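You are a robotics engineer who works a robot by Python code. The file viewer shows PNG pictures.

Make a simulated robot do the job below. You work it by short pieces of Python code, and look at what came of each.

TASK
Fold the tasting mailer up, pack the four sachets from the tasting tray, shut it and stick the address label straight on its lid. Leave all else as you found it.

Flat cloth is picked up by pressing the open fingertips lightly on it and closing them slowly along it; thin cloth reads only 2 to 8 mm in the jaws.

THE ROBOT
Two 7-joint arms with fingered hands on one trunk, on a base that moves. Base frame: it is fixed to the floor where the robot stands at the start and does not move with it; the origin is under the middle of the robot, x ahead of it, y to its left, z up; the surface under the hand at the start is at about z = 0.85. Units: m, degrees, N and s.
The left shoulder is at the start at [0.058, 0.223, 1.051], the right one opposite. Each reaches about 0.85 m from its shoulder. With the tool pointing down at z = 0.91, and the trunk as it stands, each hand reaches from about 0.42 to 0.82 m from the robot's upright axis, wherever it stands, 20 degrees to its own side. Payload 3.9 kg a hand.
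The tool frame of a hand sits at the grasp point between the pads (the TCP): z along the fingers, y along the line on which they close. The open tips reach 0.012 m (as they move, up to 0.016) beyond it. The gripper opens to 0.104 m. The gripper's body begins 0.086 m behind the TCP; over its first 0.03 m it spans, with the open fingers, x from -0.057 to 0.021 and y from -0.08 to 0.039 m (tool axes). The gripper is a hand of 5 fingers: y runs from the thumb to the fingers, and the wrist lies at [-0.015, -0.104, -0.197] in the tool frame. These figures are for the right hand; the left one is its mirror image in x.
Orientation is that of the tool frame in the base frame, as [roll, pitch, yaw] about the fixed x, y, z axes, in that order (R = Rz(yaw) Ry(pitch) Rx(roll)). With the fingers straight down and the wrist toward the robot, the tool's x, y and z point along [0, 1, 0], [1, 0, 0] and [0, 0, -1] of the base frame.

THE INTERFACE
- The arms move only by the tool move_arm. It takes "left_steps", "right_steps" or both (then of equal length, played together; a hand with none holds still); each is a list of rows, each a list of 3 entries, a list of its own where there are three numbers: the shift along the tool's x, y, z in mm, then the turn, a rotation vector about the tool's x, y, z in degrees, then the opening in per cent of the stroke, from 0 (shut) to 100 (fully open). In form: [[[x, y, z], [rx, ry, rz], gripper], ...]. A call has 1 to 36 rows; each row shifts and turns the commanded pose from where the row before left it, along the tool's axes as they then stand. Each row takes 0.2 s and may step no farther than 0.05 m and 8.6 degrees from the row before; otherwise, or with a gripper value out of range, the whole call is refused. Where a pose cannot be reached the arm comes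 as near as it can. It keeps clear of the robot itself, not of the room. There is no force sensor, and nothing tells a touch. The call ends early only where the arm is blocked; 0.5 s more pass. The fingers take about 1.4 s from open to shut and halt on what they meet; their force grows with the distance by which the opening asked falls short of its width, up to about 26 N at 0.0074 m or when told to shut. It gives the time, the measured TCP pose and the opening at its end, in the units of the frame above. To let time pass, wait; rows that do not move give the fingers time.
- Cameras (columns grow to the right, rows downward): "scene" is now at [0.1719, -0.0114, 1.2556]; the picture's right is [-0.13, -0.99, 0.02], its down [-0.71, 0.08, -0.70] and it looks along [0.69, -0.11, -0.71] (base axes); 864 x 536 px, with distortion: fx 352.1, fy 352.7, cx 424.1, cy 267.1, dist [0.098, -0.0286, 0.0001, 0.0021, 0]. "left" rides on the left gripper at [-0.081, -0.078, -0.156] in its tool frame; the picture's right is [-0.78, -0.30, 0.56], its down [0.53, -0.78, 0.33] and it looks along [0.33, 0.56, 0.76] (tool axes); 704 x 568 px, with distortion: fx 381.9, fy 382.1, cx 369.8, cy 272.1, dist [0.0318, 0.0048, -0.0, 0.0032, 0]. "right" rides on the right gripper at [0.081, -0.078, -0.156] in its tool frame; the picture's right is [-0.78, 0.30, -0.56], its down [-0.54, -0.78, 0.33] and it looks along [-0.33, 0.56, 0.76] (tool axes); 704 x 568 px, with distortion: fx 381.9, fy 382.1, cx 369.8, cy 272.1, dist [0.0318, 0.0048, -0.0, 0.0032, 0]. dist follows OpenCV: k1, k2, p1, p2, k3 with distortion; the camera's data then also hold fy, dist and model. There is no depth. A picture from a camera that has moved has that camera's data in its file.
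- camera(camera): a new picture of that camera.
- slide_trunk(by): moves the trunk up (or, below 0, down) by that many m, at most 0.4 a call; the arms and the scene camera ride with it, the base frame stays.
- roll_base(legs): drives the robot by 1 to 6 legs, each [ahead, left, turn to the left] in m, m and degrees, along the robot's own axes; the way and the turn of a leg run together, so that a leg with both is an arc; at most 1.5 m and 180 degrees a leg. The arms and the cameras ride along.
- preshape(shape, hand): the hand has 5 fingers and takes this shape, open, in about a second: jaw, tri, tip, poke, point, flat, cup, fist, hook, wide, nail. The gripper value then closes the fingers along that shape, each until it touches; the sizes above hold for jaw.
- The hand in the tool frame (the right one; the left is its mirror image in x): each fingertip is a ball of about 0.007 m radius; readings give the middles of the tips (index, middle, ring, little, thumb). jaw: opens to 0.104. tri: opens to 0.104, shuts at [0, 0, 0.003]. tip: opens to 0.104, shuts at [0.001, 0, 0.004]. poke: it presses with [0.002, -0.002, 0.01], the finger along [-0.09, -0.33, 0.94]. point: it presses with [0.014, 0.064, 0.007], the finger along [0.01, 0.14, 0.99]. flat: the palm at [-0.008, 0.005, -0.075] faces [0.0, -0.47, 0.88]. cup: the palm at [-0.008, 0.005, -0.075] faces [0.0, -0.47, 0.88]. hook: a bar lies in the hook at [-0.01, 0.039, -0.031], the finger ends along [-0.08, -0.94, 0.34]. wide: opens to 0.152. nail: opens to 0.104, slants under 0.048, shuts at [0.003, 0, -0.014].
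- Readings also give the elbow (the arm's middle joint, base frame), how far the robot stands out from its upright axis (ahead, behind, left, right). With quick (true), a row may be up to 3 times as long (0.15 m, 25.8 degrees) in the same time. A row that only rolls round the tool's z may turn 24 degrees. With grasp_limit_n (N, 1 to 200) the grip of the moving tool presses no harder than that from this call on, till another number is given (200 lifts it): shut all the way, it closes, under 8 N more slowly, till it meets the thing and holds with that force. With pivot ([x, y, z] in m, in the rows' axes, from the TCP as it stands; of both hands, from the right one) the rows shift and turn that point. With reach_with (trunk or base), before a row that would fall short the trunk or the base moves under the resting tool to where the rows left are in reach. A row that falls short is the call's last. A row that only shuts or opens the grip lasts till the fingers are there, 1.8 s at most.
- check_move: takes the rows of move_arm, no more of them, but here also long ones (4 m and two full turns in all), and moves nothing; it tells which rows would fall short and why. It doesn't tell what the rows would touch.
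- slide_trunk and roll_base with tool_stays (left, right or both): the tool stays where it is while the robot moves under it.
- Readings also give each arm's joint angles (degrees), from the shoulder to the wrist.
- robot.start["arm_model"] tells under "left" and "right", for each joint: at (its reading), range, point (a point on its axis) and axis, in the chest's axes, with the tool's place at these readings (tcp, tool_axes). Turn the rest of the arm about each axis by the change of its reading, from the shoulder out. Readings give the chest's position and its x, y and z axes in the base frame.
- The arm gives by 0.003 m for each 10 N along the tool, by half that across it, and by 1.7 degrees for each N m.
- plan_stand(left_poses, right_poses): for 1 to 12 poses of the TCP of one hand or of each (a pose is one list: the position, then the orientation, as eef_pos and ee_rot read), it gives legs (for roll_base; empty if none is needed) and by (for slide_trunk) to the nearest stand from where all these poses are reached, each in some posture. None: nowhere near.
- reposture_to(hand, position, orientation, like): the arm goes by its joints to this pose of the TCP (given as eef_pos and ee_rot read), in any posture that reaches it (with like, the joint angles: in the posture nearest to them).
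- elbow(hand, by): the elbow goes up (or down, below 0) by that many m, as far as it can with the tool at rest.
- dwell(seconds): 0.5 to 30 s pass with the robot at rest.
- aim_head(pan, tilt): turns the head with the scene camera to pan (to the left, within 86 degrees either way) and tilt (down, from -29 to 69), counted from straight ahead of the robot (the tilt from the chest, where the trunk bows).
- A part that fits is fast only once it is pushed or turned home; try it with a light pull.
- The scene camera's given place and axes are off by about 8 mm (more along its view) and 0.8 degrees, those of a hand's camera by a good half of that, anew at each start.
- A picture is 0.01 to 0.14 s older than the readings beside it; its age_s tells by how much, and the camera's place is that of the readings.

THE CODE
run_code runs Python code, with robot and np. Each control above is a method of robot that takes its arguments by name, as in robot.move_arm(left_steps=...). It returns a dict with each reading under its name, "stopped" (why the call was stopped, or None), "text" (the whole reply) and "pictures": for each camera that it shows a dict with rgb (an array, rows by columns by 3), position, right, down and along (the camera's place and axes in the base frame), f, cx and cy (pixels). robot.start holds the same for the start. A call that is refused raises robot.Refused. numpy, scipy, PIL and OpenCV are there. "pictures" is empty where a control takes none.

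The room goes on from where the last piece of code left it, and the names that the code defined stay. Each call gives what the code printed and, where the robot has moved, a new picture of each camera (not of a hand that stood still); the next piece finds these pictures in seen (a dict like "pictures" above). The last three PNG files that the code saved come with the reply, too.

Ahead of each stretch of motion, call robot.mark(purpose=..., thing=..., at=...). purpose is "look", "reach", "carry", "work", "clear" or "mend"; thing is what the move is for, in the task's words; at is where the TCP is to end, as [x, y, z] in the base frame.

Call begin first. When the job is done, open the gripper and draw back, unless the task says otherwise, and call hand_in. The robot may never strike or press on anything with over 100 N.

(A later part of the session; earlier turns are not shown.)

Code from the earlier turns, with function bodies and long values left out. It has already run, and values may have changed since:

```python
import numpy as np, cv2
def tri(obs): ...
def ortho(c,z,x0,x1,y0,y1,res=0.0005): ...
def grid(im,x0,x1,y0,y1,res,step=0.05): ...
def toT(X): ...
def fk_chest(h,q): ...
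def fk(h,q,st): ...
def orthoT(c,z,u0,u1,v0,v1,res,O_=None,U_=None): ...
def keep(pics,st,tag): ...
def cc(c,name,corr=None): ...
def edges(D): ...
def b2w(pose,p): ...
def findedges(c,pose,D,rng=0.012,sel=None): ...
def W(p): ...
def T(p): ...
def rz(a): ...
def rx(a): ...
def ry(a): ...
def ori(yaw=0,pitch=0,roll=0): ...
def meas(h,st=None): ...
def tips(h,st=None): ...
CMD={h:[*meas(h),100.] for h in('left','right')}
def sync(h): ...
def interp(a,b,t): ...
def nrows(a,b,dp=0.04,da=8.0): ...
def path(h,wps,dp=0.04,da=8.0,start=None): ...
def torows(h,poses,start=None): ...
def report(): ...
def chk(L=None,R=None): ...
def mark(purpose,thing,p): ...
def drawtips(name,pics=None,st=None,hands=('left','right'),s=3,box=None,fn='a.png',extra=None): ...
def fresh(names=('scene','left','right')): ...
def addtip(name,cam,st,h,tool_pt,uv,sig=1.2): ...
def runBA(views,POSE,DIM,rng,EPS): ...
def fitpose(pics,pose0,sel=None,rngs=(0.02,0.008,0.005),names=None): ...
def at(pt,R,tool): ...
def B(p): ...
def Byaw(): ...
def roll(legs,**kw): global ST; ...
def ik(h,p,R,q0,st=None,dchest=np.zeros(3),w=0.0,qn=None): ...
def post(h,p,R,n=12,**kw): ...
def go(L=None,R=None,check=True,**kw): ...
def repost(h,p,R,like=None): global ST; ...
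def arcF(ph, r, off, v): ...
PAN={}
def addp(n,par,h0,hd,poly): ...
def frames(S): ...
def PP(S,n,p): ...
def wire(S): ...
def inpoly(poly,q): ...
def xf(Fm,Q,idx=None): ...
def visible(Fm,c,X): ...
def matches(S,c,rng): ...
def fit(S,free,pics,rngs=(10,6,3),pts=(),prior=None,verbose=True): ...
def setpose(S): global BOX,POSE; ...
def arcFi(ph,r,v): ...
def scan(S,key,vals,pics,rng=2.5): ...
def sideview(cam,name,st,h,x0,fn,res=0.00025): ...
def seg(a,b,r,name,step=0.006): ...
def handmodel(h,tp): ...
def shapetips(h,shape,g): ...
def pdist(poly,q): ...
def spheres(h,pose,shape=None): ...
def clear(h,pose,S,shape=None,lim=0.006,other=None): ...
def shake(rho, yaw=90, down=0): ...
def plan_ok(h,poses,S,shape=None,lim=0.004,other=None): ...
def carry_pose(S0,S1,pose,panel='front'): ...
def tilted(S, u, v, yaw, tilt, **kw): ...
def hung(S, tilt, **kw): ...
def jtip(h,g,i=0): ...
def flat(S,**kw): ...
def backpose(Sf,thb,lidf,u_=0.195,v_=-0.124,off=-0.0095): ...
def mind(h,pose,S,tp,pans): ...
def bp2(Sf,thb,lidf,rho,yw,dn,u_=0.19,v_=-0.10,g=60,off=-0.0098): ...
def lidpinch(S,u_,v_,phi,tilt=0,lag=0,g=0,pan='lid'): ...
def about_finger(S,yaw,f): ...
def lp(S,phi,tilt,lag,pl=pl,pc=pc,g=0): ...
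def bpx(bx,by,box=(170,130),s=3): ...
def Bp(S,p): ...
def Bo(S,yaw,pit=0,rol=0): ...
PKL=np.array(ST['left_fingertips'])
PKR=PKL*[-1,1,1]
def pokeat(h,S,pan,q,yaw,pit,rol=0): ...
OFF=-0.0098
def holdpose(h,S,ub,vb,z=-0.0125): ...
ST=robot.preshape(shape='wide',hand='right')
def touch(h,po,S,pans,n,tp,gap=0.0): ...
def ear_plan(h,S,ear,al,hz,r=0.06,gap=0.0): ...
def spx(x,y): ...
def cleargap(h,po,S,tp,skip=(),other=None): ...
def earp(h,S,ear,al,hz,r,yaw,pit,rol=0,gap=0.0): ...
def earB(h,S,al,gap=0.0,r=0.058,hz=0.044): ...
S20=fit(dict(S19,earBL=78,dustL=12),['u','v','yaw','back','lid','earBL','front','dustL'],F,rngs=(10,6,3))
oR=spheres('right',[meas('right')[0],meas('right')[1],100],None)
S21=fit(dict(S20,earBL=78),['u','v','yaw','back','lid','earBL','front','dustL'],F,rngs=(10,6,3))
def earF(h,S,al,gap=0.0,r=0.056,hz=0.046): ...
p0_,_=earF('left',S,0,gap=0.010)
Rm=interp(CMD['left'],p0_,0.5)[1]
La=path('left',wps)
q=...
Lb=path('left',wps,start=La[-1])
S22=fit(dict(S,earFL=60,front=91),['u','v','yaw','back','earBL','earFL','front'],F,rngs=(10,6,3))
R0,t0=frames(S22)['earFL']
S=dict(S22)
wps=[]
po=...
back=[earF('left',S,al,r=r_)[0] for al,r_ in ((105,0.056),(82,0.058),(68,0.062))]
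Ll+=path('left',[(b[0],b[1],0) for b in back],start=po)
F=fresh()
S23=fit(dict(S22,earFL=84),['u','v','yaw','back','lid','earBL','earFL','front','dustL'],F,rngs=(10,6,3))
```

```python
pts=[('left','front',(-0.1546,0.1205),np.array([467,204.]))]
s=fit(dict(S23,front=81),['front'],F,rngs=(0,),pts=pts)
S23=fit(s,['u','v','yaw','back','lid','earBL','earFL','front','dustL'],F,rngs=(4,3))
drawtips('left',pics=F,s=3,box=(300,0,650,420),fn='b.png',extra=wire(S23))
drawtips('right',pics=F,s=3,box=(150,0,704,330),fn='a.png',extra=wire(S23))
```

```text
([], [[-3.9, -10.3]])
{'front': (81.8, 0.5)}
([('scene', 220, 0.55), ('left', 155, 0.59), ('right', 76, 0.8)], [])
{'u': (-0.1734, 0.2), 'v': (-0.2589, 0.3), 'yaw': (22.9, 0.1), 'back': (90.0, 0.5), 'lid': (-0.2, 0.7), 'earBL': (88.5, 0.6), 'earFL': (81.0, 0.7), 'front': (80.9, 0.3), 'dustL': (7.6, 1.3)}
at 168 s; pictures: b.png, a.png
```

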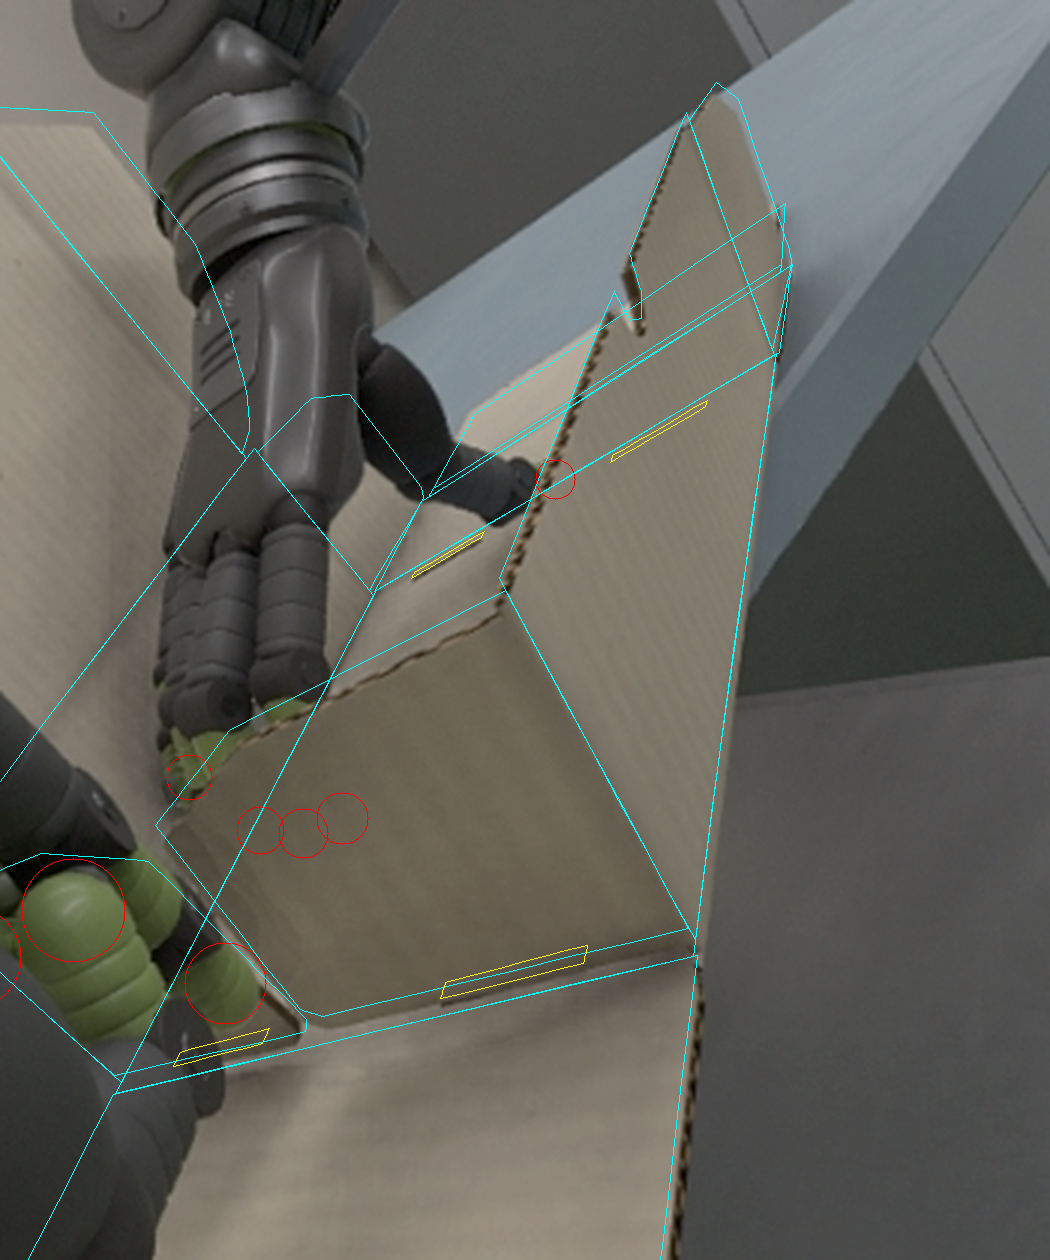

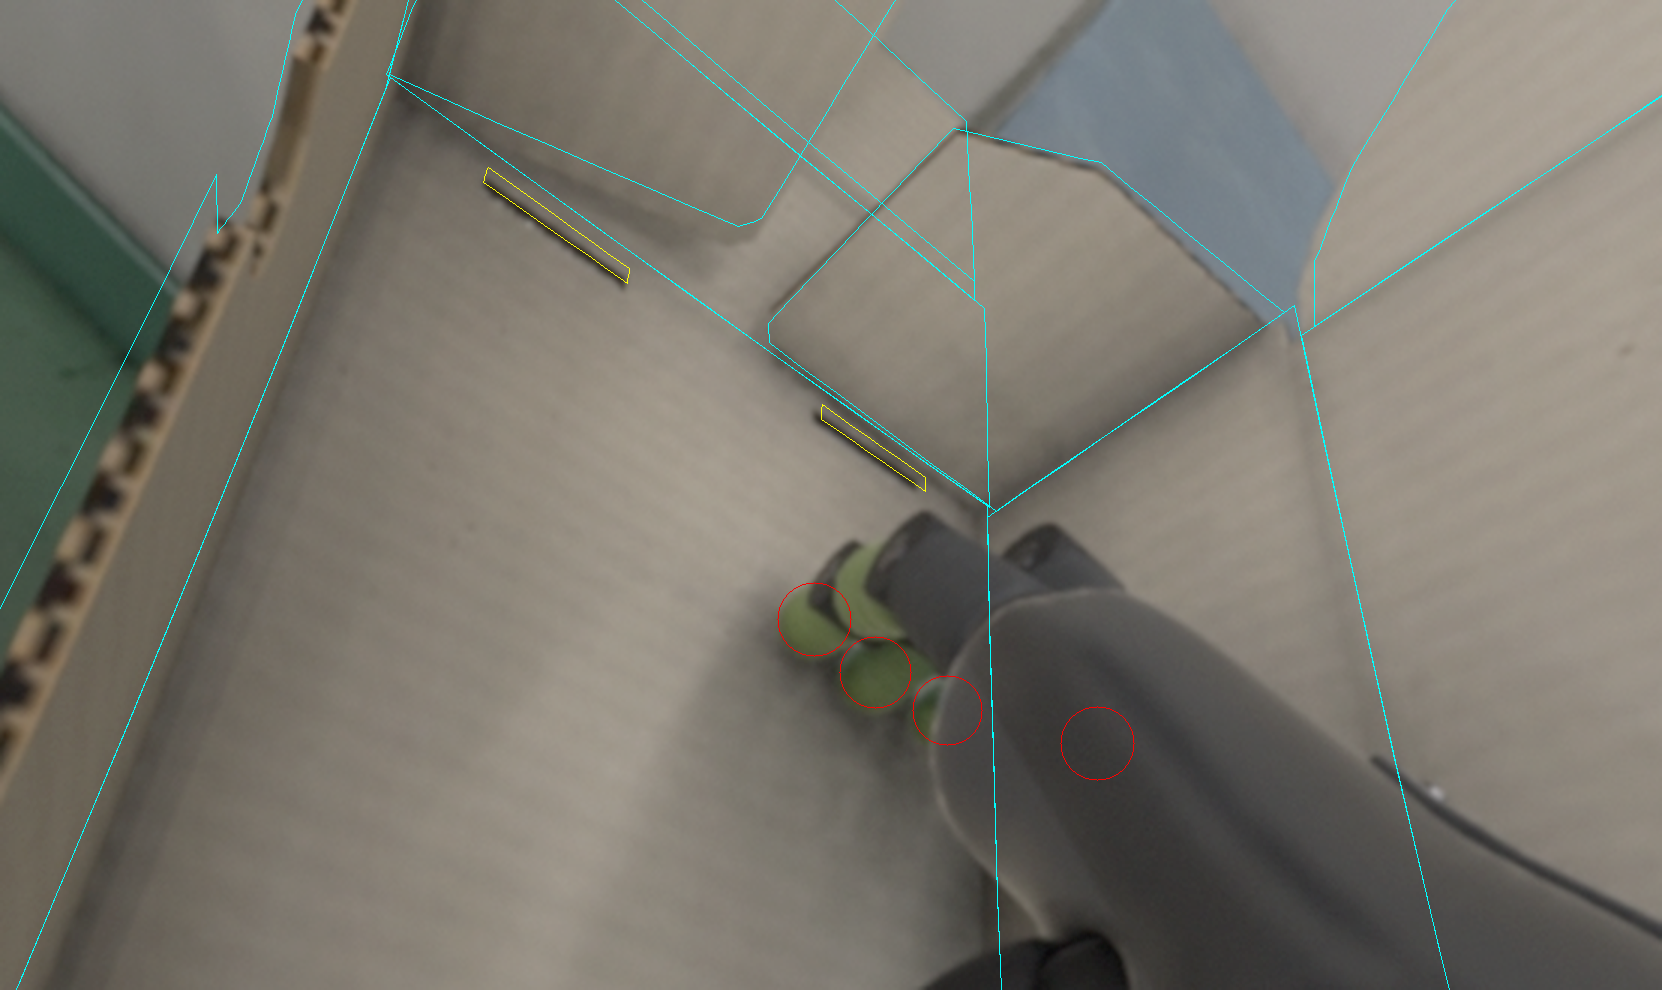

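```python
S=dict(S23)
def dpoke(S,gap): return pokeat('left',S,'dustL',[0.212,0.158,0.007+gap],-35,52,0)
pa=dpoke(S,0.012); pb=dpoke(dict(S,back=83.5,dustL=6),0.0)
mid=[Bp(S,[-0.005,0.175,0.10]),interp(CMD['left'],pa,0.5)[1],0]
outp=[Bp(S,[0.0,0.27,0.10]),Bo(S,-70,58,0),0]
La=path('left',[(mid[0],mid[1],0),(pa[0],pa[1],0),(pb[0],pb[1],0,2)])
Lb=path('left',[(pa[0]+rz(S['yaw'])@np.array([0,0.01,0]),pa[1],0,1),(outp[0],outp[1],0)],start=pb)
for i,po in enumerate(La+Lb): print(i,np.round(po[0],3),clear('left',po,S,PKL,0.006,oR))
H0=list(CMD['right']); d=rz(S['yaw'])@np.array([-0.004,-0.036,0])
Rr=[H0]*len(La)+path('right',[(H0[0]+[0,0,0.021],None,None,2),(H0[0]+d+[0,0,0.021],None,None,2),(H0[0]+d,None,None,3)])
mark('work','mailer lid (lean it back)',pb[0])
go(L=La+Lb,R=Rr)
F=fresh()
S24=fit(dict(S23,back=85),['u','v','yaw','back','lid','earBL','earFL','front','dustL'],F,rngs=(8,5,3))
drawtips('left',pics=F,s=2,fn='b.png',extra=wire(S24))
R0,t0=frames(S24)['base']; print(np.round((tips('right')-t0)@R0*1000)); print((PP(S24,'dustL',[0.222,0.1786])-t0)@R0)
```

```text
0 [-0.255 -0.115  0.068] {}
1 [-0.251 -0.107  0.084] {}
2 [-0.246 -0.1    0.1  ] {}
3 [-0.226 -0.097  0.112] {}
4 [-0.205 -0.094  0.125] {}
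5 [-0.184 -0.091  0.137] {}
6 [-0.172 -0.085  0.138] {'middle1|dustL': -5, 'middle2|dustL': -4, 'index3|dustL': -2, 'index2|dustL': 0, 'ring1|dustL': 1, 'ring2|dustL': 2}
7 [-0.159 -0.078  0.138] {'index2|dustL': -9, 'index1|dustL': -8, 'middle1|dustL': -7, 'middle2|dustL': -7, 'index3|dustL': -3, 'middle3|dustL': -2}
8 [-0.188 -0.082  0.137] {}
9 [-0.206 -0.068  0.13 ] {}
10 [-0.224 -0.053  0.122] {}
11 [-0.242 -0.039  0.115] {}
12 [-0.26  -0.025  0.107] {}
13 [-0.278 -0.01   0.1  ] {}
t 171.9
left poke p [-0.2802 -0.0098  0.1004] err mm [-1.7  0.5  0.4] rot [-0.3  0.2  0.2] w 0.0 elbow [-0.7   0.26  0.17] q [-11.2, 56.7, -10.5, 109.6, -10.6, 28.7, 60.1]
   tips tool [[-1.6, 0.4, 3.6], [8.6, -2.5, -46.9], [24.3, -7.5, -54.4], [36.9, -7.8, -60.8], [-6.0, -2.2, -41.7]]
   tips bench [[-279.1, -13.2, 98.8], [-302.0, 26.2, 123.0], [-296.7, 43.5, 122.7], [-291.3, 56.2, 125.9], [-309.6, 12.9, 120.4]]
right wide p [-0.1438 -0.3177 -0.0069] err mm [0.6 1.4 8.6] rot [-0.4 -0.6  0.1] w 0.1522 elbow [-0.4  -0.51  0.19] q [56.5, 11.1, -37.6, 47.6, 73.6, -87.0, -81.8]
   tips tool [[6.0, 82.2, -14.7], [-10.8, 84.1, -15.5], [-26.9, 82.9, -17.3], [-45.2, 77.3, -38.1], [0.4, -83.9, -15.9]]
   tips bench [[-164.4, -238.2, 9.0], [-148.2, -233.3, 10.0], [-132.1, -231.7, 12.0], [-113.3, -234.3, 32.9], [-129.4, -400.6, 7.7]]
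([('scene', 270, 0.53), ('left', 247, 0.31), ('right', 52, 0.69)], [])
{'u': (-0.1743, 0.2), 'v': (-0.2592, 0.2), 'yaw': (23.1, 0.1), 'back': (87.1, 0.4), 'lid': (-2.5, 0.6), 'earBL': (88.1, 0.6), 'earFL': (82.9, 0.6), 'front': (81.4, 0.2), 'dustL': (4.7, 1.9)}
[[  17.   15.    6.]
 [  34.   14.    7.]
 [  50.    9.    9.]
 [  66.   -1.   30.]
 [ -14. -148.    5.]]
[0.08437583 0.17837645 0.14241836]
at 172 s; pictures: scene, right, left, b.png
```

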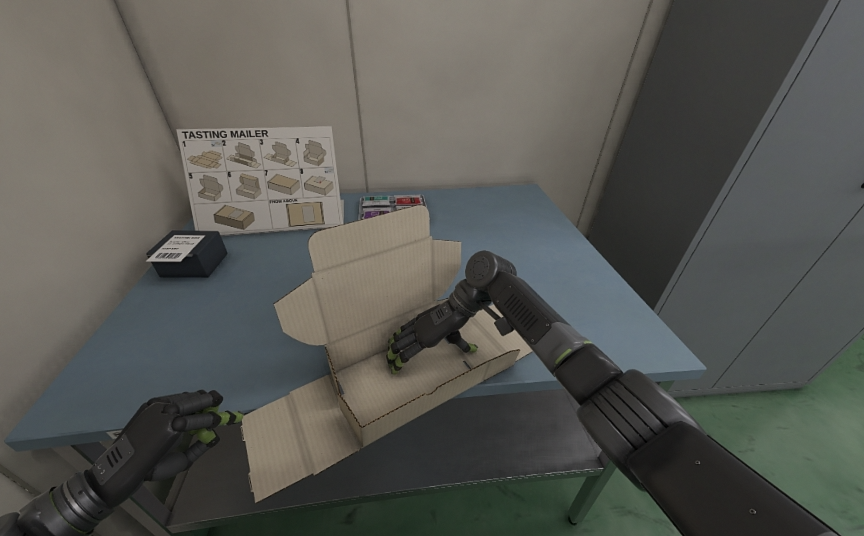

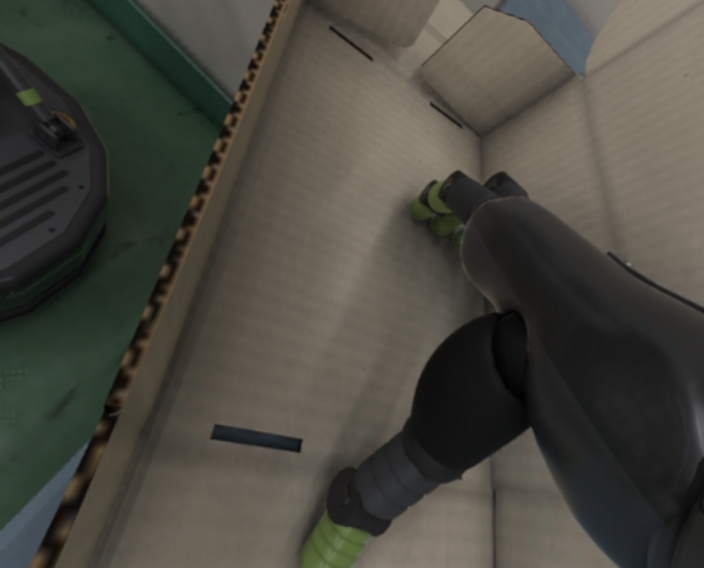

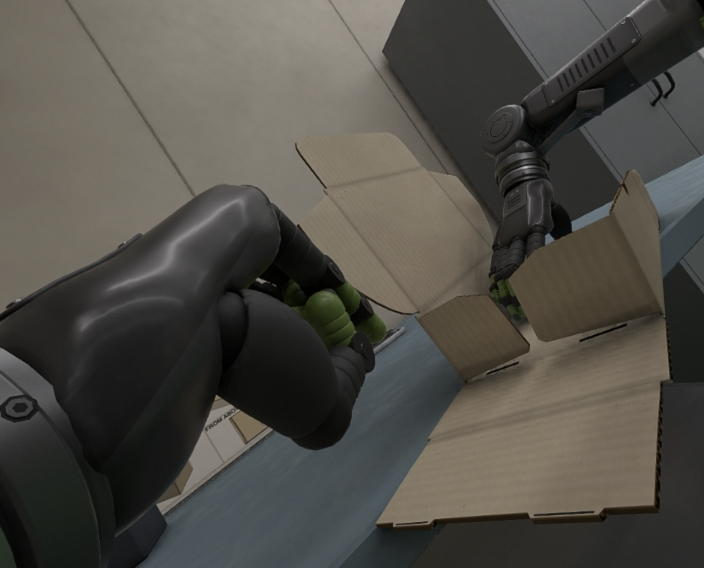

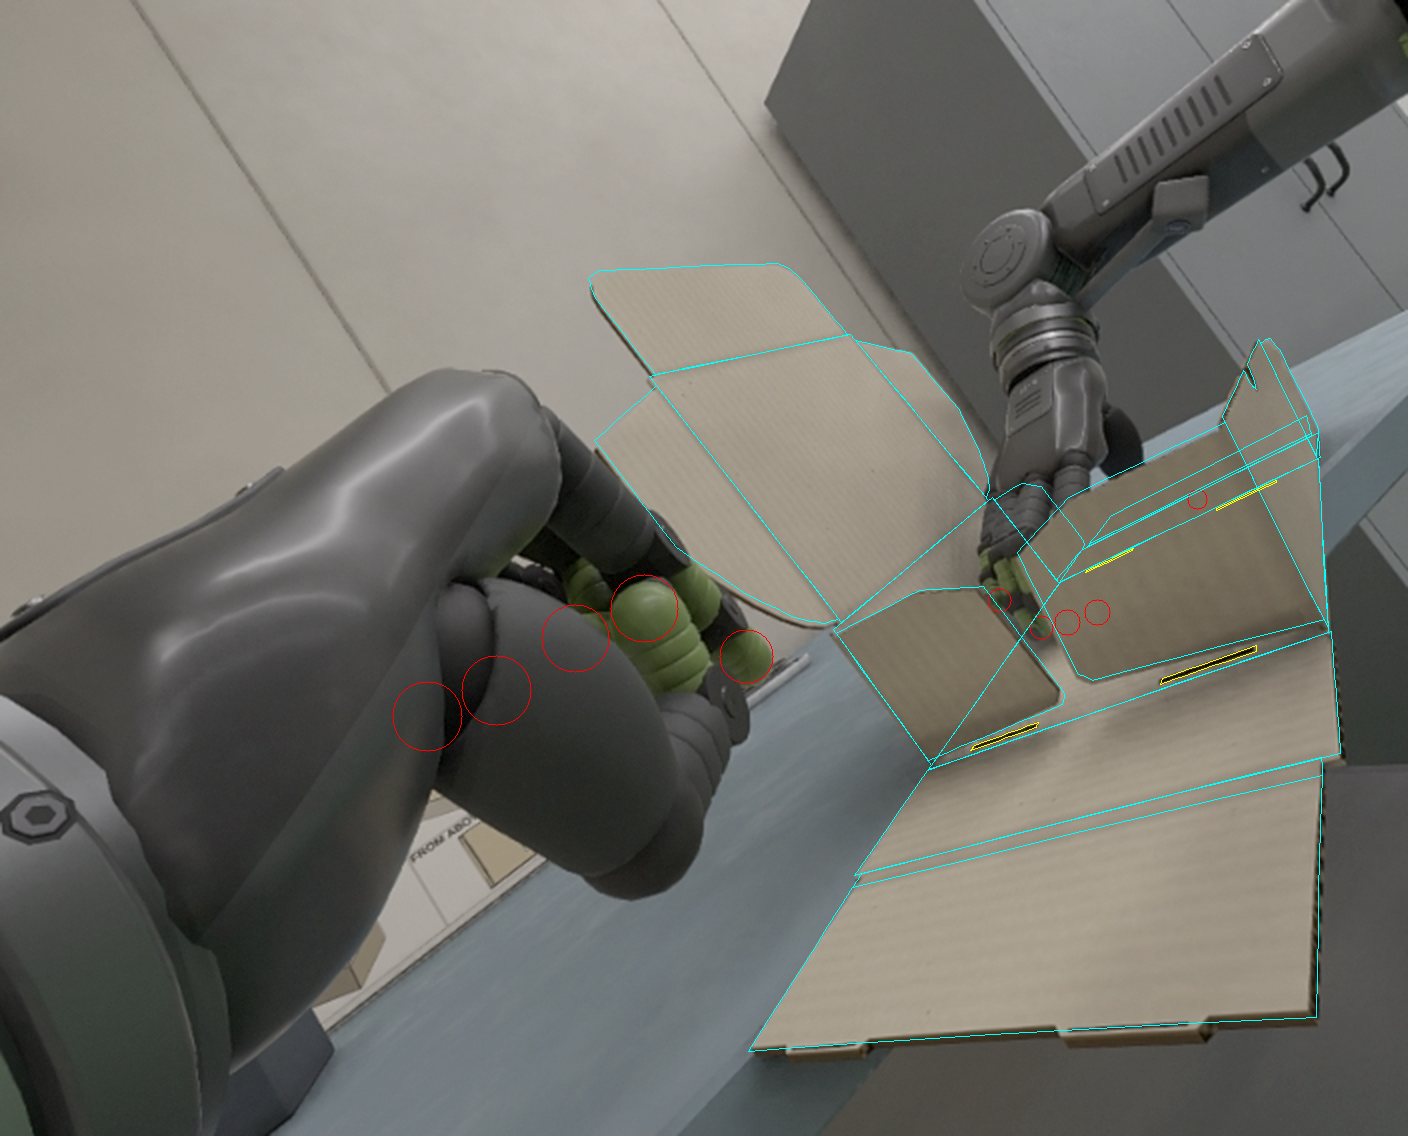

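```python
def sidestate(h,S,out,roll):
    k='L' if h=='left' else 'R'; s=dict(S); s['out'+k]=out; s['strip'+k]=roll/2; s['in'+k]=roll/2; return s,k
def sidepose(h,S,out,roll,pit,g,vf=0.257,ub=-0.012,yaw=-90,gap=0.0):
    sg=1 if h=='left' else -1; s,k=sidestate(h,S,out,roll)
    R_=Bo(S,sg*yaw,pit); tp=shapetips(h,'jaw',g)
    c=PP(s,'in'+k,[ub+0.011,sg*vf,OFF-0.004]); po=[at(c,R_,tp[1]),R_,g]
    n=-frames(s)['in'+k][0][:,2]
    # touch with the fingers only
    for _ in range(6):
        X,r,nm=spheres(h,po,tp); Rr_,t=frames(s)['in'+k]; d=pdist(PAN['in'+k]['poly'],(X-t)@Rr_+[0,0,0.0014])-r-0.0014
        m=np.array([not x.startswith(('thumb','palm','flange','wrist','cam','brack')) for x in nm]); dd=d[m].min(); po[0]=po[0]+n*(gap-dd)
    return po,s
def tipsB(h,po,S,shape='jaw'):
    return np.round(((po[0]+shapetips(h,shape,po[2])@po[1].T)-[S['u'],S['v'],0])@rz(S['yaw'])*1000)
S=dict(S24); oR=spheres('right',[meas('right')[0],meas('right')[1],100],None)
q=np.array(ST['left_joint angles'])
SP=[(0,0,70,60,0.261),(15,8,68,60,0.259),(35,10,58,60,0.258),(55,12,48,60,0.258),(75,12,38,60,0.258),(90,15,30,60,0.258),(90,45,25,60,0.257),(90,75,22,60,0.256),(90,100,18,52,0.255),(90,125,14,42,0.254),(90,150,8,27,0.253),(90,170,4,15,0.252),(90,180,2,8,0.252)]
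for out,rl,pit,g,vf in SP:
    po,s=sidepose('left',S,out,rl,pit,g,vf)
    q,e,el,wr,m=ik('left',po[0],po[1],q); tb=tipsB('left',po,S)
    print(out,rl,np.round(po[0],3),np.round(q),round(e,1),round(m),'el',np.round(el,2),'mid',tb[1],'thumb',tb[4],'\n     ',clear('left',po,s,'jaw',0.005,oR),mind('right',[meas('right')[0],meas('right')[1],100],s,None,['inL']))
```

```text
0 0 [-0.295 -0.008 -0.061] [ 14.  35. -31.  50. -18.  85.  51.] 0.0 30 el [-0.6   0.17  0.09] mid [ -1. 261. -26.] thumb [-12. 289. -99.] 
      {'middle2|inL': 0, 'index2|inL': 1, 'ring2|inL': 1, 'middle1|inL': 4, 'ring3|inL': 5, 'index1|inL': 5} (np.float64(0.18288972340737278), 'index3|inL')
15 8 [-0.294 -0.009 -0.007] [ 10.  45. -32.  69. -12.  73.  54.] 0.0 42 el [-0.63  0.21  0.12] mid [ -1. 260.  27.] thumb [-12. 290. -44.] 
      {'middle2|inL': 0, 'ring3|inL': 1, 'index2|inL': 1, 'ring2|inL': 1, 'middle3|inL': 1, 'index3|inL': 2} (np.float64(0.18086122140447794), 'index3|inL')
35 10 [-0.289 -0.022  0.045] [ 10.  56. -33.  88. -14.  55.  62.] 0.0 56 el [-0.64  0.26  0.17] mid [ -1. 239.  76.] thumb [-12. 281.  11.] 
      {'middle2|inL': 0, 'ring3|inL': 1, 'index2|inL': 1, 'ring2|inL': 1, 'index3|inL': 1, 'middle3|inL': 1} (np.float64(0.1714311191434898), 'middle2|inL')
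55 12 [-0.276 -0.051  0.087] [ 20.  62. -39. 101. -24.  39.  79.] 0.0 43 el [-0.62  0.27  0.21] mid [ -1. 203. 113.] thumb [-12. 256.  57.] 
      {'middle2|inL': 0, 'index2|inL': 1, 'middle3|inL': 1, 'ring3|inL': 2, 'ring2|inL': 2, 'index3|inL': 2} (np.float64(0.15568887577107823), 'middle2|inL')
75 12 [-0.26  -0.089  0.113] [ 41.  64. -56. 108. -44.  30. 106.] 0.0 36 el [-0.57  0.28  0.24] mid [ -1. 158. 133.] thumb [-12. 220.  87.] 
      {'middle2|inL': 0, 'middle3|inL': 0, 'index2|inL': 1, 'index3|inL': 1, 'ring3|inL': 2, 'ring2|inL': 2} (np.float64(0.13523381062114667), 'middle2|inL')
90 15 [-0.246 -0.122  0.122] [ 62.  60. -75. 109. -61.  26. 130.] 0.0 35 el [-0.53  0.26  0.27] mid [ -1. 119. 137.] thumb [-12. 187. 100.] 
      {'index3|inL': 0, 'middle3|inL': 0, 'ring3|inL': 2, 'middle2|inL': 3, 'index2|inL': 4} (np.float64(0.11681017794461852), 'middle2|inL')
90 45 [-0.236 -0.145  0.115] [ 81.  55. -97. 107. -62.  20. 137.] 0.0 35 el [-0.48  0.25  0.32] mid [ -1.  93. 127.] thumb [-12. 163.  96.] 
      {'middle3|inL': 0, 'index3|inL': 1, 'ring3|inL': 3} (np.float64(0.09994353169849586), 'middle1|inL')
90 75 [-0.229 -0.162  0.095] [  86.   50. -105.  104.  -64.   17.  141.] 0.0 31 el [-0.46  0.23  0.33] mid [ -1.  74. 106.] thumb [-12. 147.  78.] 
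      {'middle3|inL': 0, 'index3|inL': 1, 'ring3|inL': 4} (np.float64(0.06172253377367713), 'middle1|inL')
90 100 [-0.226 -0.17   0.077] [  89.   46. -111.  102.  -68.   16.  148.] 0.0 24 el [-0.44  0.21  0.34] mid [-1. 69. 84.] thumb [-12. 135.  64.] 
      {'thumb3|earFL': -5, 'thumb3|outL': 0, 'index3|inL': 0, 'middle3|inL': 0, 'thumb3|stripL': 4, 'ring3|inL': 4} (np.float64(0.03899431817630497), 'middle1|inL')
90 125 [-0.225 -0.17   0.059] [  92.   42. -116.  100.  -70.   16.  152.] 0.0 20 el [-0.43  0.2   0.35] mid [-1. 73. 62.] thumb [-12. 130.  49.] 
      {'thumb3|earFL': -8, 'thumb2|earFL': -6, 'thumb3|outL': -5, 'thumb2|outL': -2, 'thumb2|stripL': 0, 'index3|inL': 0, 'middle3|inL': 0} (np.float64(0.037086033697961915), 'middle2|inL')
90 150 [-0.227 -0.166  0.045] [  89.   41. -111.   99.  -82.   24.  163.] 0.0 9 el [-0.42  0.19  0.34] mid [-1. 85. 44.] thumb [-12. 128.  39.] 
      {'thumb2|earFL': -9, 'thumb3|earFL': -8, 'thumb3|outL': -7, 'thumb2|outL': -5, 'thumb2|stripL': -1, 'index3|inL': 0, 'middle3|inL': 0} (np.float64(0.055921665787476475), 'index3|inL')
90 170 [-0.23  -0.159  0.038] [ 76.  42. -93.  99. -94.  39. 166.] 0.0 6 el [-0.44  0.2   0.29] mid [-1. 99. 35.] thumb [-12. 130.  34.] 
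      {'thumb3|earFL': -9, 'thumb2|earFL': -8, 'thumb3|outL': -5, 'thumb2|outL': -3, 'index3|inL': 0, 'middle3|inL': 0, 'ring3|inL': 1} (np.float64(0.0786445275659321), 'index3|inL')
90 180 [-0.232 -0.156  0.035] [ 71.  42. -86.  98. -97.  45. 166.] 0.0 6 el [-0.44  0.19  0.27] mid [ -1. 107.  32.] thumb [-12. 130.  32.] 
      {'thumb3|earFL': -9, 'thumb2|earFL': -8, 'thumb3|outL': -5, 'thumb2|outL': -3, 'index3|inL': 0, 'middle3|inL': 0, 'ring3|inL': 1} (np.float64(0.09113766816663613), 'index3|inL')
at 172 s; pictures: none, as the robot has not moved
```

```python
def thumbgap(h,po,s,k):
    X,r,nm=spheres(h,po,'jaw'); Rr_,t=frames(s)['out'+k]; loc=(X-t)@Rr_; m=np.array([x.startswith('thumb') for x in nm])&(abs(loc[:,1])<0.1987+0.004)
    return (-loc[m,2]-0.0028-r[m]).min() if m.any() else 0.05
def sideplan(h,S,rows,ub=-0.012):
    out_=[]; k='L' if h=='left' else 'R'
    for out,rl,pit,g,vf,yaw in rows:
        if g is None:
            for g in range(62,-1,-1):
                po,s=sidepose(h,S,out,rl,pit,g,vf,ub,yaw)
                if thumbgap(h,po,s,k)<0.0005: break
        po,s=sidepose(h,S,out,rl,pit,g,vf,ub,yaw); out_.append((po,s))
    return out_
ROWS=[(0,0,70,60,0.261,-84),(15,8,68,60,0.259,-84),(35,10,58,60,0.258,-84),(55,12,48,60,0.258,-84),(75,12,38,60,0.258,-84),(90,15,30,60,0.258,-84),(90,45,25,60,0.257,-84),(90,75,22,60,0.256,-84),(90,100,18,None,0.255,-84),(90,125,13,None,0.254,-84),(90,150,8,None,0.253,-84),(90,170,4,None,0.252,-84),(90,180,2,None,0.252,-84)]
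PLs=sideplan('left',S,ROWS,ub=-0.018)
for (po,s),r_ in zip(PLs,ROWS): tb=tipsB('left',po,S); print(r_[:2],po[2],tb[1],tb[3],tb[4],clear('left',po,dict(s,earFL=90,earBL=90),'jaw',0.002,oR))
p0_=PLs[0][0]
pre=[p0_[0]+rz(S['yaw'])@np.array([0,0.05,-0.012]),p0_[1],60]
La=path('left',[(pre[0]+[0,0,0.09]+rz(S['yaw'])@np.array([0,0.012,0]),interp(CMD['left'],pre,0.6)[1],60),(pre[0],pre[1],60),(p0_[0]+[0,0,-0.008],p0_[1],60,2)])
plan_ok('left',La,S,'jaw',0.007)
Lb=path('left',[(po[0],po[1],po[2]) for po,s in PLs],start=La[-1]); print(len(La),len(Lb))
chk(L=La+Lb)
```

```text
(0, 0) 60 [ -7. 261. -26.] [ 22. 283. -20.] [-21. 288. -99.] {'middle2|inL': 0, 'index2|inL': 1, 'ring2|inL': 2}
(15, 8) 60 [ -7. 260.  27.] [ 22. 282.  34.] [-21. 289. -45.] {'index2|inL': 0, 'middle2|inL': 0, 'ring2|inL': 1, 'middle3|inL': 1, 'ring3|inL': 2, 'index3|inL': 2}
(35, 10) 60 [ -7. 239.  75.] [ 23. 260.  86.] [-22. 280.  11.] {'middle2|inL': 0, 'index2|inL': 0, 'index3|inL': 1, 'middle3|inL': 1}
(55, 12) 60 [ -7. 203. 113.] [ 23. 221. 126.] [-23. 255.  56.] {'index2|inL': 0, 'index3|inL': 1, 'middle2|inL': 1, 'middle3|inL': 1}
(75, 12) 60 [ -7. 159. 133.] [ 23. 174. 149.] [-24. 219.  87.] {'index3|inL': 0, 'middle2|inL': 1, 'middle3|inL': 1, 'index2|inL': 1}
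(90, 15) 60 [ -7. 121. 138.] [ 23. 134. 155.] [-25. 187. 100.] {'index3|inL': 0, 'middle3|inL': 1}
(90, 45) 60 [ -7.  93. 128.] [ 24. 105. 146.] [-25. 162.  96.] {'index3|inL': 0, 'middle3|inL': 1}
(90, 75) 60 [ -7.  74. 106.] [ 24.  85. 124.] [-26. 145.  78.] {'index3|inL': 0, 'middle3|inL': 0}
(90, 100) 53 [-7. 69. 84.] [ 24.  78. 102.] [-25. 135.  63.] {'thumb3|outL': 0, 'middle3|inL': 0, 'index3|inL': 1}
(90, 125) 48 [-7. 73. 62.] [24. 80. 81.] [-25. 135.  49.] {'thumb3|outL': 0, 'middle3|inL': 0, 'thumb2|outL': 1, 'index3|inL': 1}
(90, 150) 35 [-7. 85. 44.] [24. 90. 62.] [-23. 135.  38.] {'thumb3|outL': 0, 'middle3|inL': 0, 'thumb2|outL': 1, 'ring3|inL': 1, 'index3|inL': 2}
(90, 170) 22 [-7. 99. 35.] [ 24. 101.  53.] [-22. 135.  33.] {'thumb3|outL': 0, 'ring3|inL': 0, 'middle3|inL': 0, 'thumb2|outL': 1, 'little3|inL': 1}
(90, 180) 16 [ -7. 105.  32.] [ 24. 107.  49.] [-21. 135.  32.] {'thumb3|outL': 0, 'little3|inL': 0, 'ring3|inL': 1, 'thumb2|outL': 2, 'middle3|inL': 2}
left 7 [-0.301 -0.013 -0.069] {'middle2|inL': 7}
8 17
every row is in reach
left fingertips at the last pose, as now bent (base frame): [[0.264, -0.063, 0.883], [0.274, -0.057, 0.933], [0.289, -0.05, 0.941], [0.301, -0.047, 0.947], [0.259, -0.059, 0.927]]
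at 172 s; pictures: scene
```

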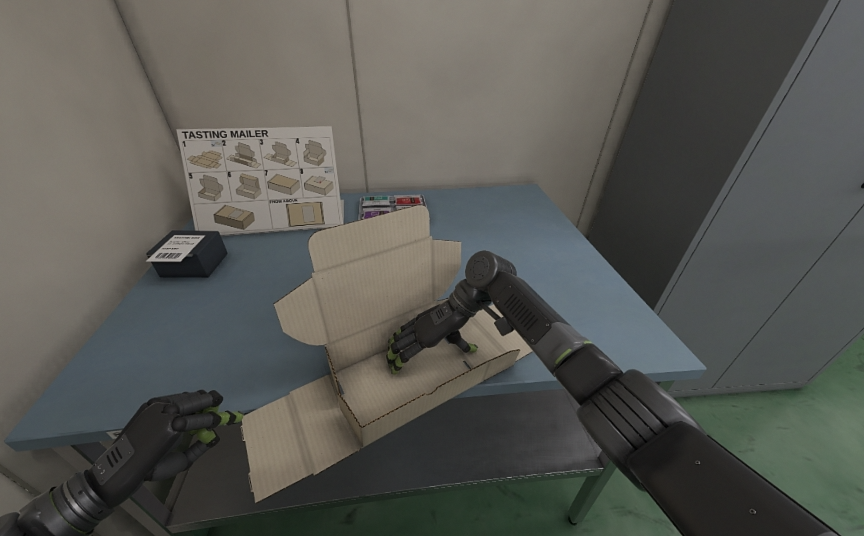

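```python
mark('reach','left side flap',p0_[0])
ST=robot.preshape(shape='jaw',hand='left'); CMD['left'][2]=100
La=path('left',[(pre[0]+[0,0,0.09]+rz(S['yaw'])@np.array([0,0.015,0]),interp(CMD['left'],pre,0.6)[1],70),(pre[0]+[0,0,-0.004],pre[1],60),(p0_[0]+[0,0,-0.012],p0_[1],60,2)])
plan_ok('left',La,S,'jaw',0.007)
Lb=path('left',[(po[0],po[1],po[2],2) for po,s in PLs[:6]],start=La[-1])
go(L=La,quiet=True)
mark('work','left side wall',Lb[-1][0])
go(L=Lb)
F=fresh()
S25=fit(dict(PLs[5][1],earFL=90,earBL=90),['u','v','yaw','back','front','outL','stripL','inL'],F,rngs=(8,5,3))
drawtips('right',pics=F,s=2,fn='b.png',extra=wire(S25))
```

```text
t 178.7
left jaw p [-0.2569 -0.1256  0.1226] err mm [-2.   0.1  0.7] rot [-0.2  0.1  0.3] w 0.0642 elbow [-0.53  0.27  0.29] q [67.6, 63.4, -84.1, 116.1, -79.3, 15.9, 150.7]
   tips tool [[-6.1, 37.5, 4.4], [11.6, 39.0, 3.3], [26.7, 38.8, 0.1], [42.6, 40.6, -12.2], [0.1, -38.8, 4.1]]
   tips bench [[-245.5, -158.9, 137.6], [-229.7, -151.0, 139.4], [-217.3, -142.1, 142.1], [-205.7, -130.4, 153.7], [-271.9, -98.0, 99.5]]
right wide p [-0.144  -0.3162 -0.0062] err mm [0.4 2.9 9.3] rot [-0.9 -0.7 -0.1] w 0.1521 elbow [-0.4  -0.51  0.19] q [56.4, 11.1, -37.4, 47.9, 74.0, -87.2, -81.8]
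   tips tool [[6.0, 82.2, -14.7], [-10.6, 83.3, -12.6], [-26.9, 82.9, -17.3], [-45.2, 77.3, -38.1], [0.2, -84.1, -16.6]]
   tips bench [[-164.9, -236.9, 10.4], [-148.8, -232.7, 8.6], [-132.7, -230.3, 13.4], [-113.9, -233.0, 34.3], [-129.1, -399.4, 8.3]]
([('scene', 283, 0.63), ('left', 143, 0.49), ('right', 124, 0.52)], [])
{'u': (-0.1722, 0.1), 'v': (-0.2579, 0.2), 'yaw': (23.2, 0.1), 'back': (88.5, 0.2), 'front': (79.0, 0.2), 'outL': (88.0, 0.3), 'stripL': (46.3, 4.1), 'inL': (-30.8, 4.3)}
at 179 s; pictures: scene, left, b.png
```

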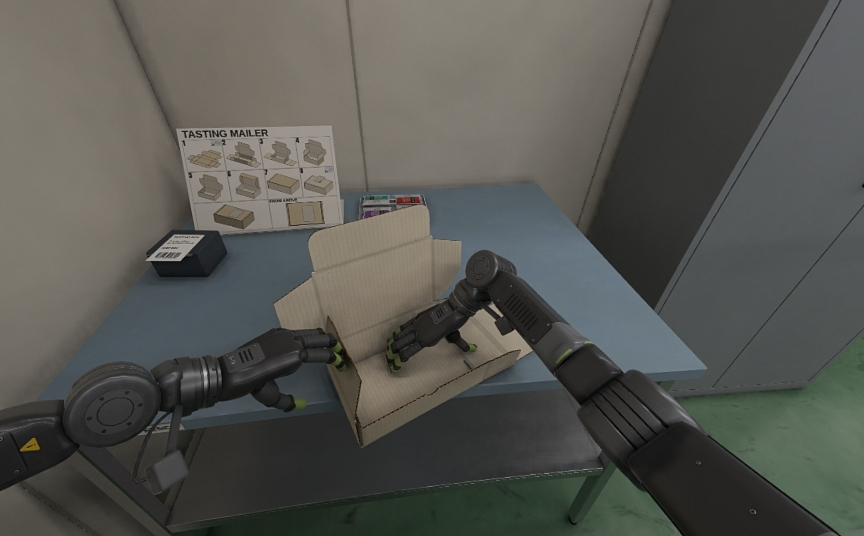

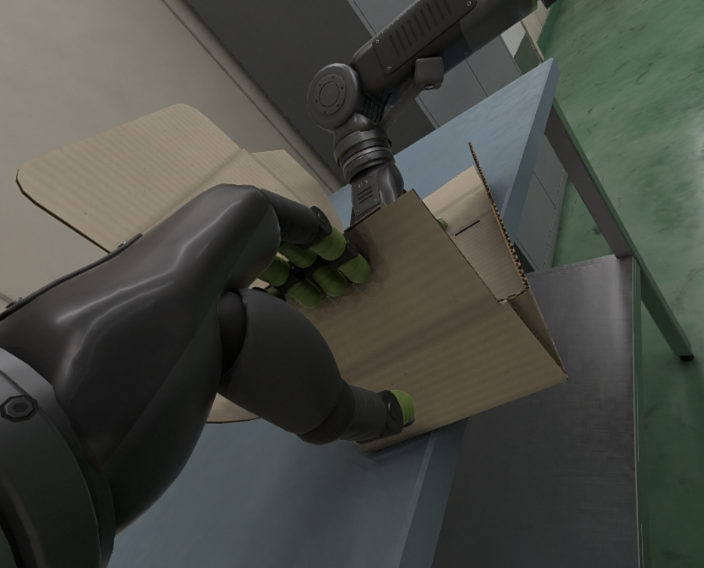

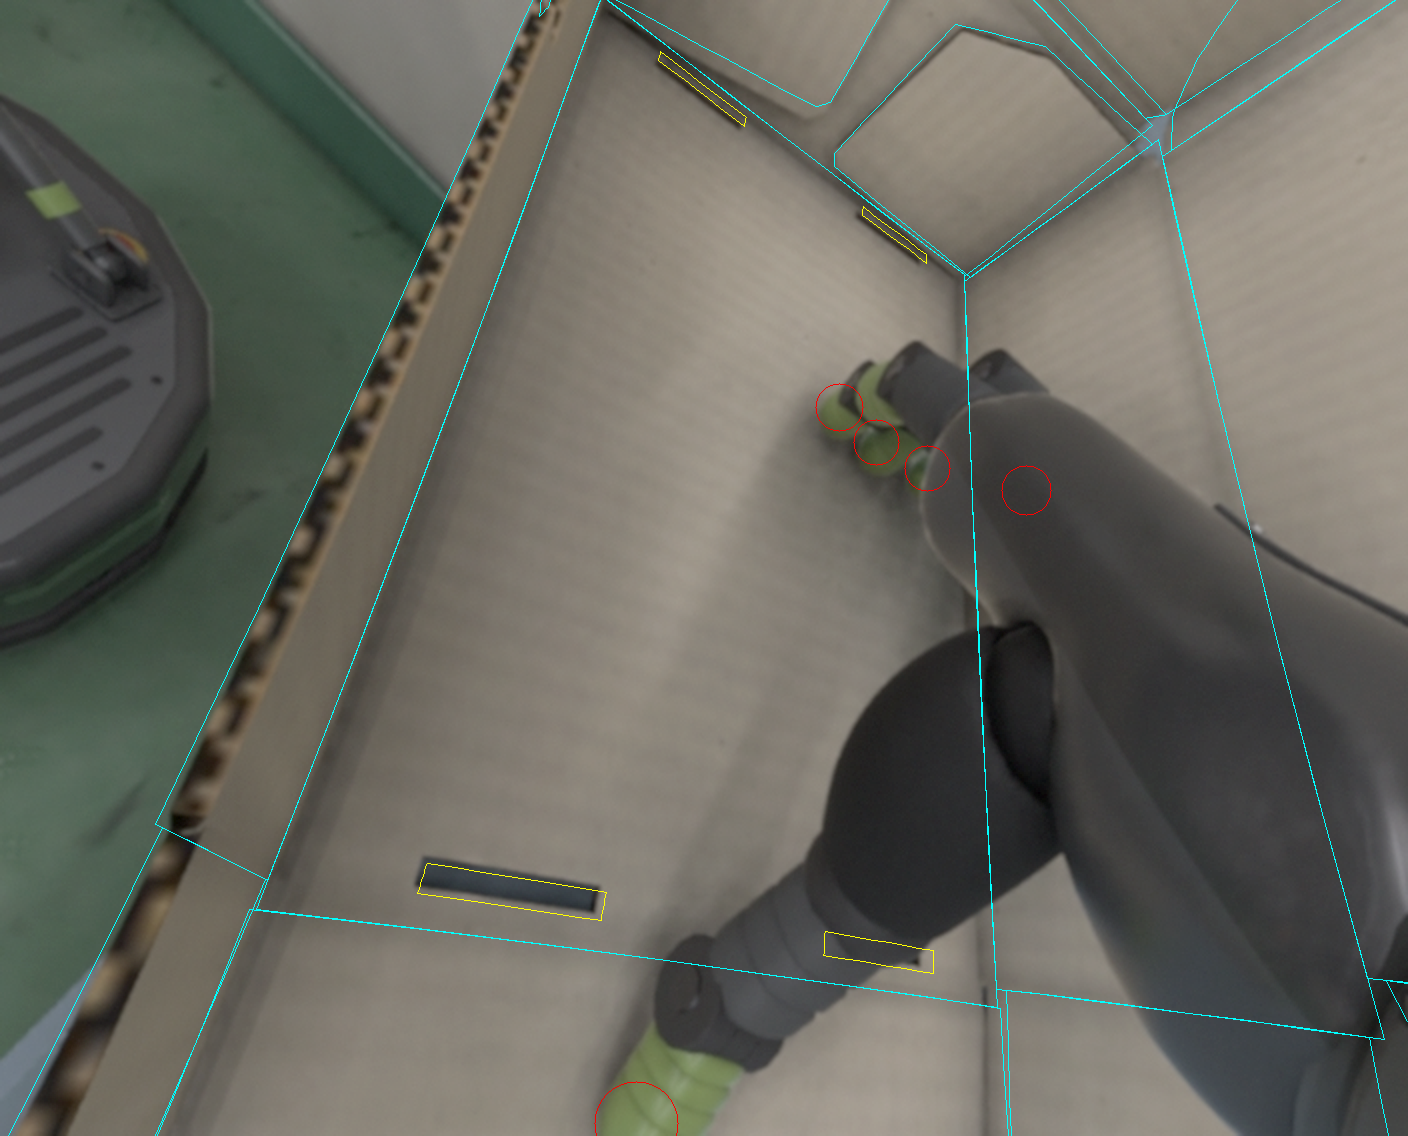

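```python
S=dict(S24,u=S25['u']-0.001,v=S25['v'])
PLs=sideplan('left',S,ROWS,ub=-0.018)
Lb=path('left',[(po[0],po[1],po[2],2) for po,s in PLs[6:10]])
mark('work','left side wall',Lb[-1][0])
go(L=Lb)
F=fresh()
S26=fit(dict(PLs[9][1],earFL=90,earBL=90),['u','v','yaw','back','front','outL','stripL','inL'],F,rngs=(8,5,3))
drawtips('right',pics=F,s=2,fn='b.png',extra=wire(S26))
print(np.round((tips('left')-[S['u'],S['v'],0])@rz(S['yaw'])*1000))
```

```text
t 180.9
left jaw p [-0.2347 -0.1706  0.0615] err mm [-1.2  0.5  3.1] rot [-0.4  0.4  0. ] w 0.0509 elbow [-0.48  0.2   0.21] q [53.2, 43.8, -64.6, 106.8, -110.7, 44.7, 172.6]
   tips tool [[-7.0, 32.1, 4.2], [10.1, 32.9, 3.6], [26.8, 33.4, 0.6], [42.9, 34.5, -11.6], [0.4, -34.5, 3.3]]
   tips bench [[-225.1, -202.1, 64.8], [-209.9, -194.3, 65.7], [-195.4, -186.0, 68.8], [-182.3, -176.6, 81.1], [-250.3, -141.7, 50.3]]
right wide p [-0.144  -0.3172 -0.0046] err mm [ 0.4  2.  10.9] rot [-0.8 -0.8  0.1] w 0.1522 elbow [-0.4  -0.51  0.19] q [56.5, 11.0, -37.5, 47.6, 73.9, -87.0, -82.0]
   tips tool [[6.0, 82.2, -14.7], [-10.6, 83.3, -12.6], [-26.9, 82.9, -17.3], [-45.2, 77.3, -38.1], [-1.2, -83.5, -16.1]]
   tips bench [[-164.6, -237.7, 11.9], [-148.5, -233.6, 10.0], [-132.4, -231.3, 15.0], [-113.6, -234.0, 35.9], [-128.1, -399.5, 9.6]]
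([('scene', 244, 0.46), ('left', 213, 0.47), ('right', 74, 0.27)], [])
{'u': (-0.1729, 0.1), 'v': (-0.2591, 0.3), 'yaw': (23.3, 0.1), 'back': (88.3, 0.2), 'front': (82.7, 0.2), 'outL': (90.5, 0.3), 'stripL': (82.2, 3.1), 'inL': (37.5, 3.8)}
[[-26.  72.  65.]
 [ -9.  73.  66.]
 [  8.  75.  69.]
 [ 24.  78.  81.]
 [-25. 137.  50.]]
at 181 s; pictures: scene, left, b.png
```

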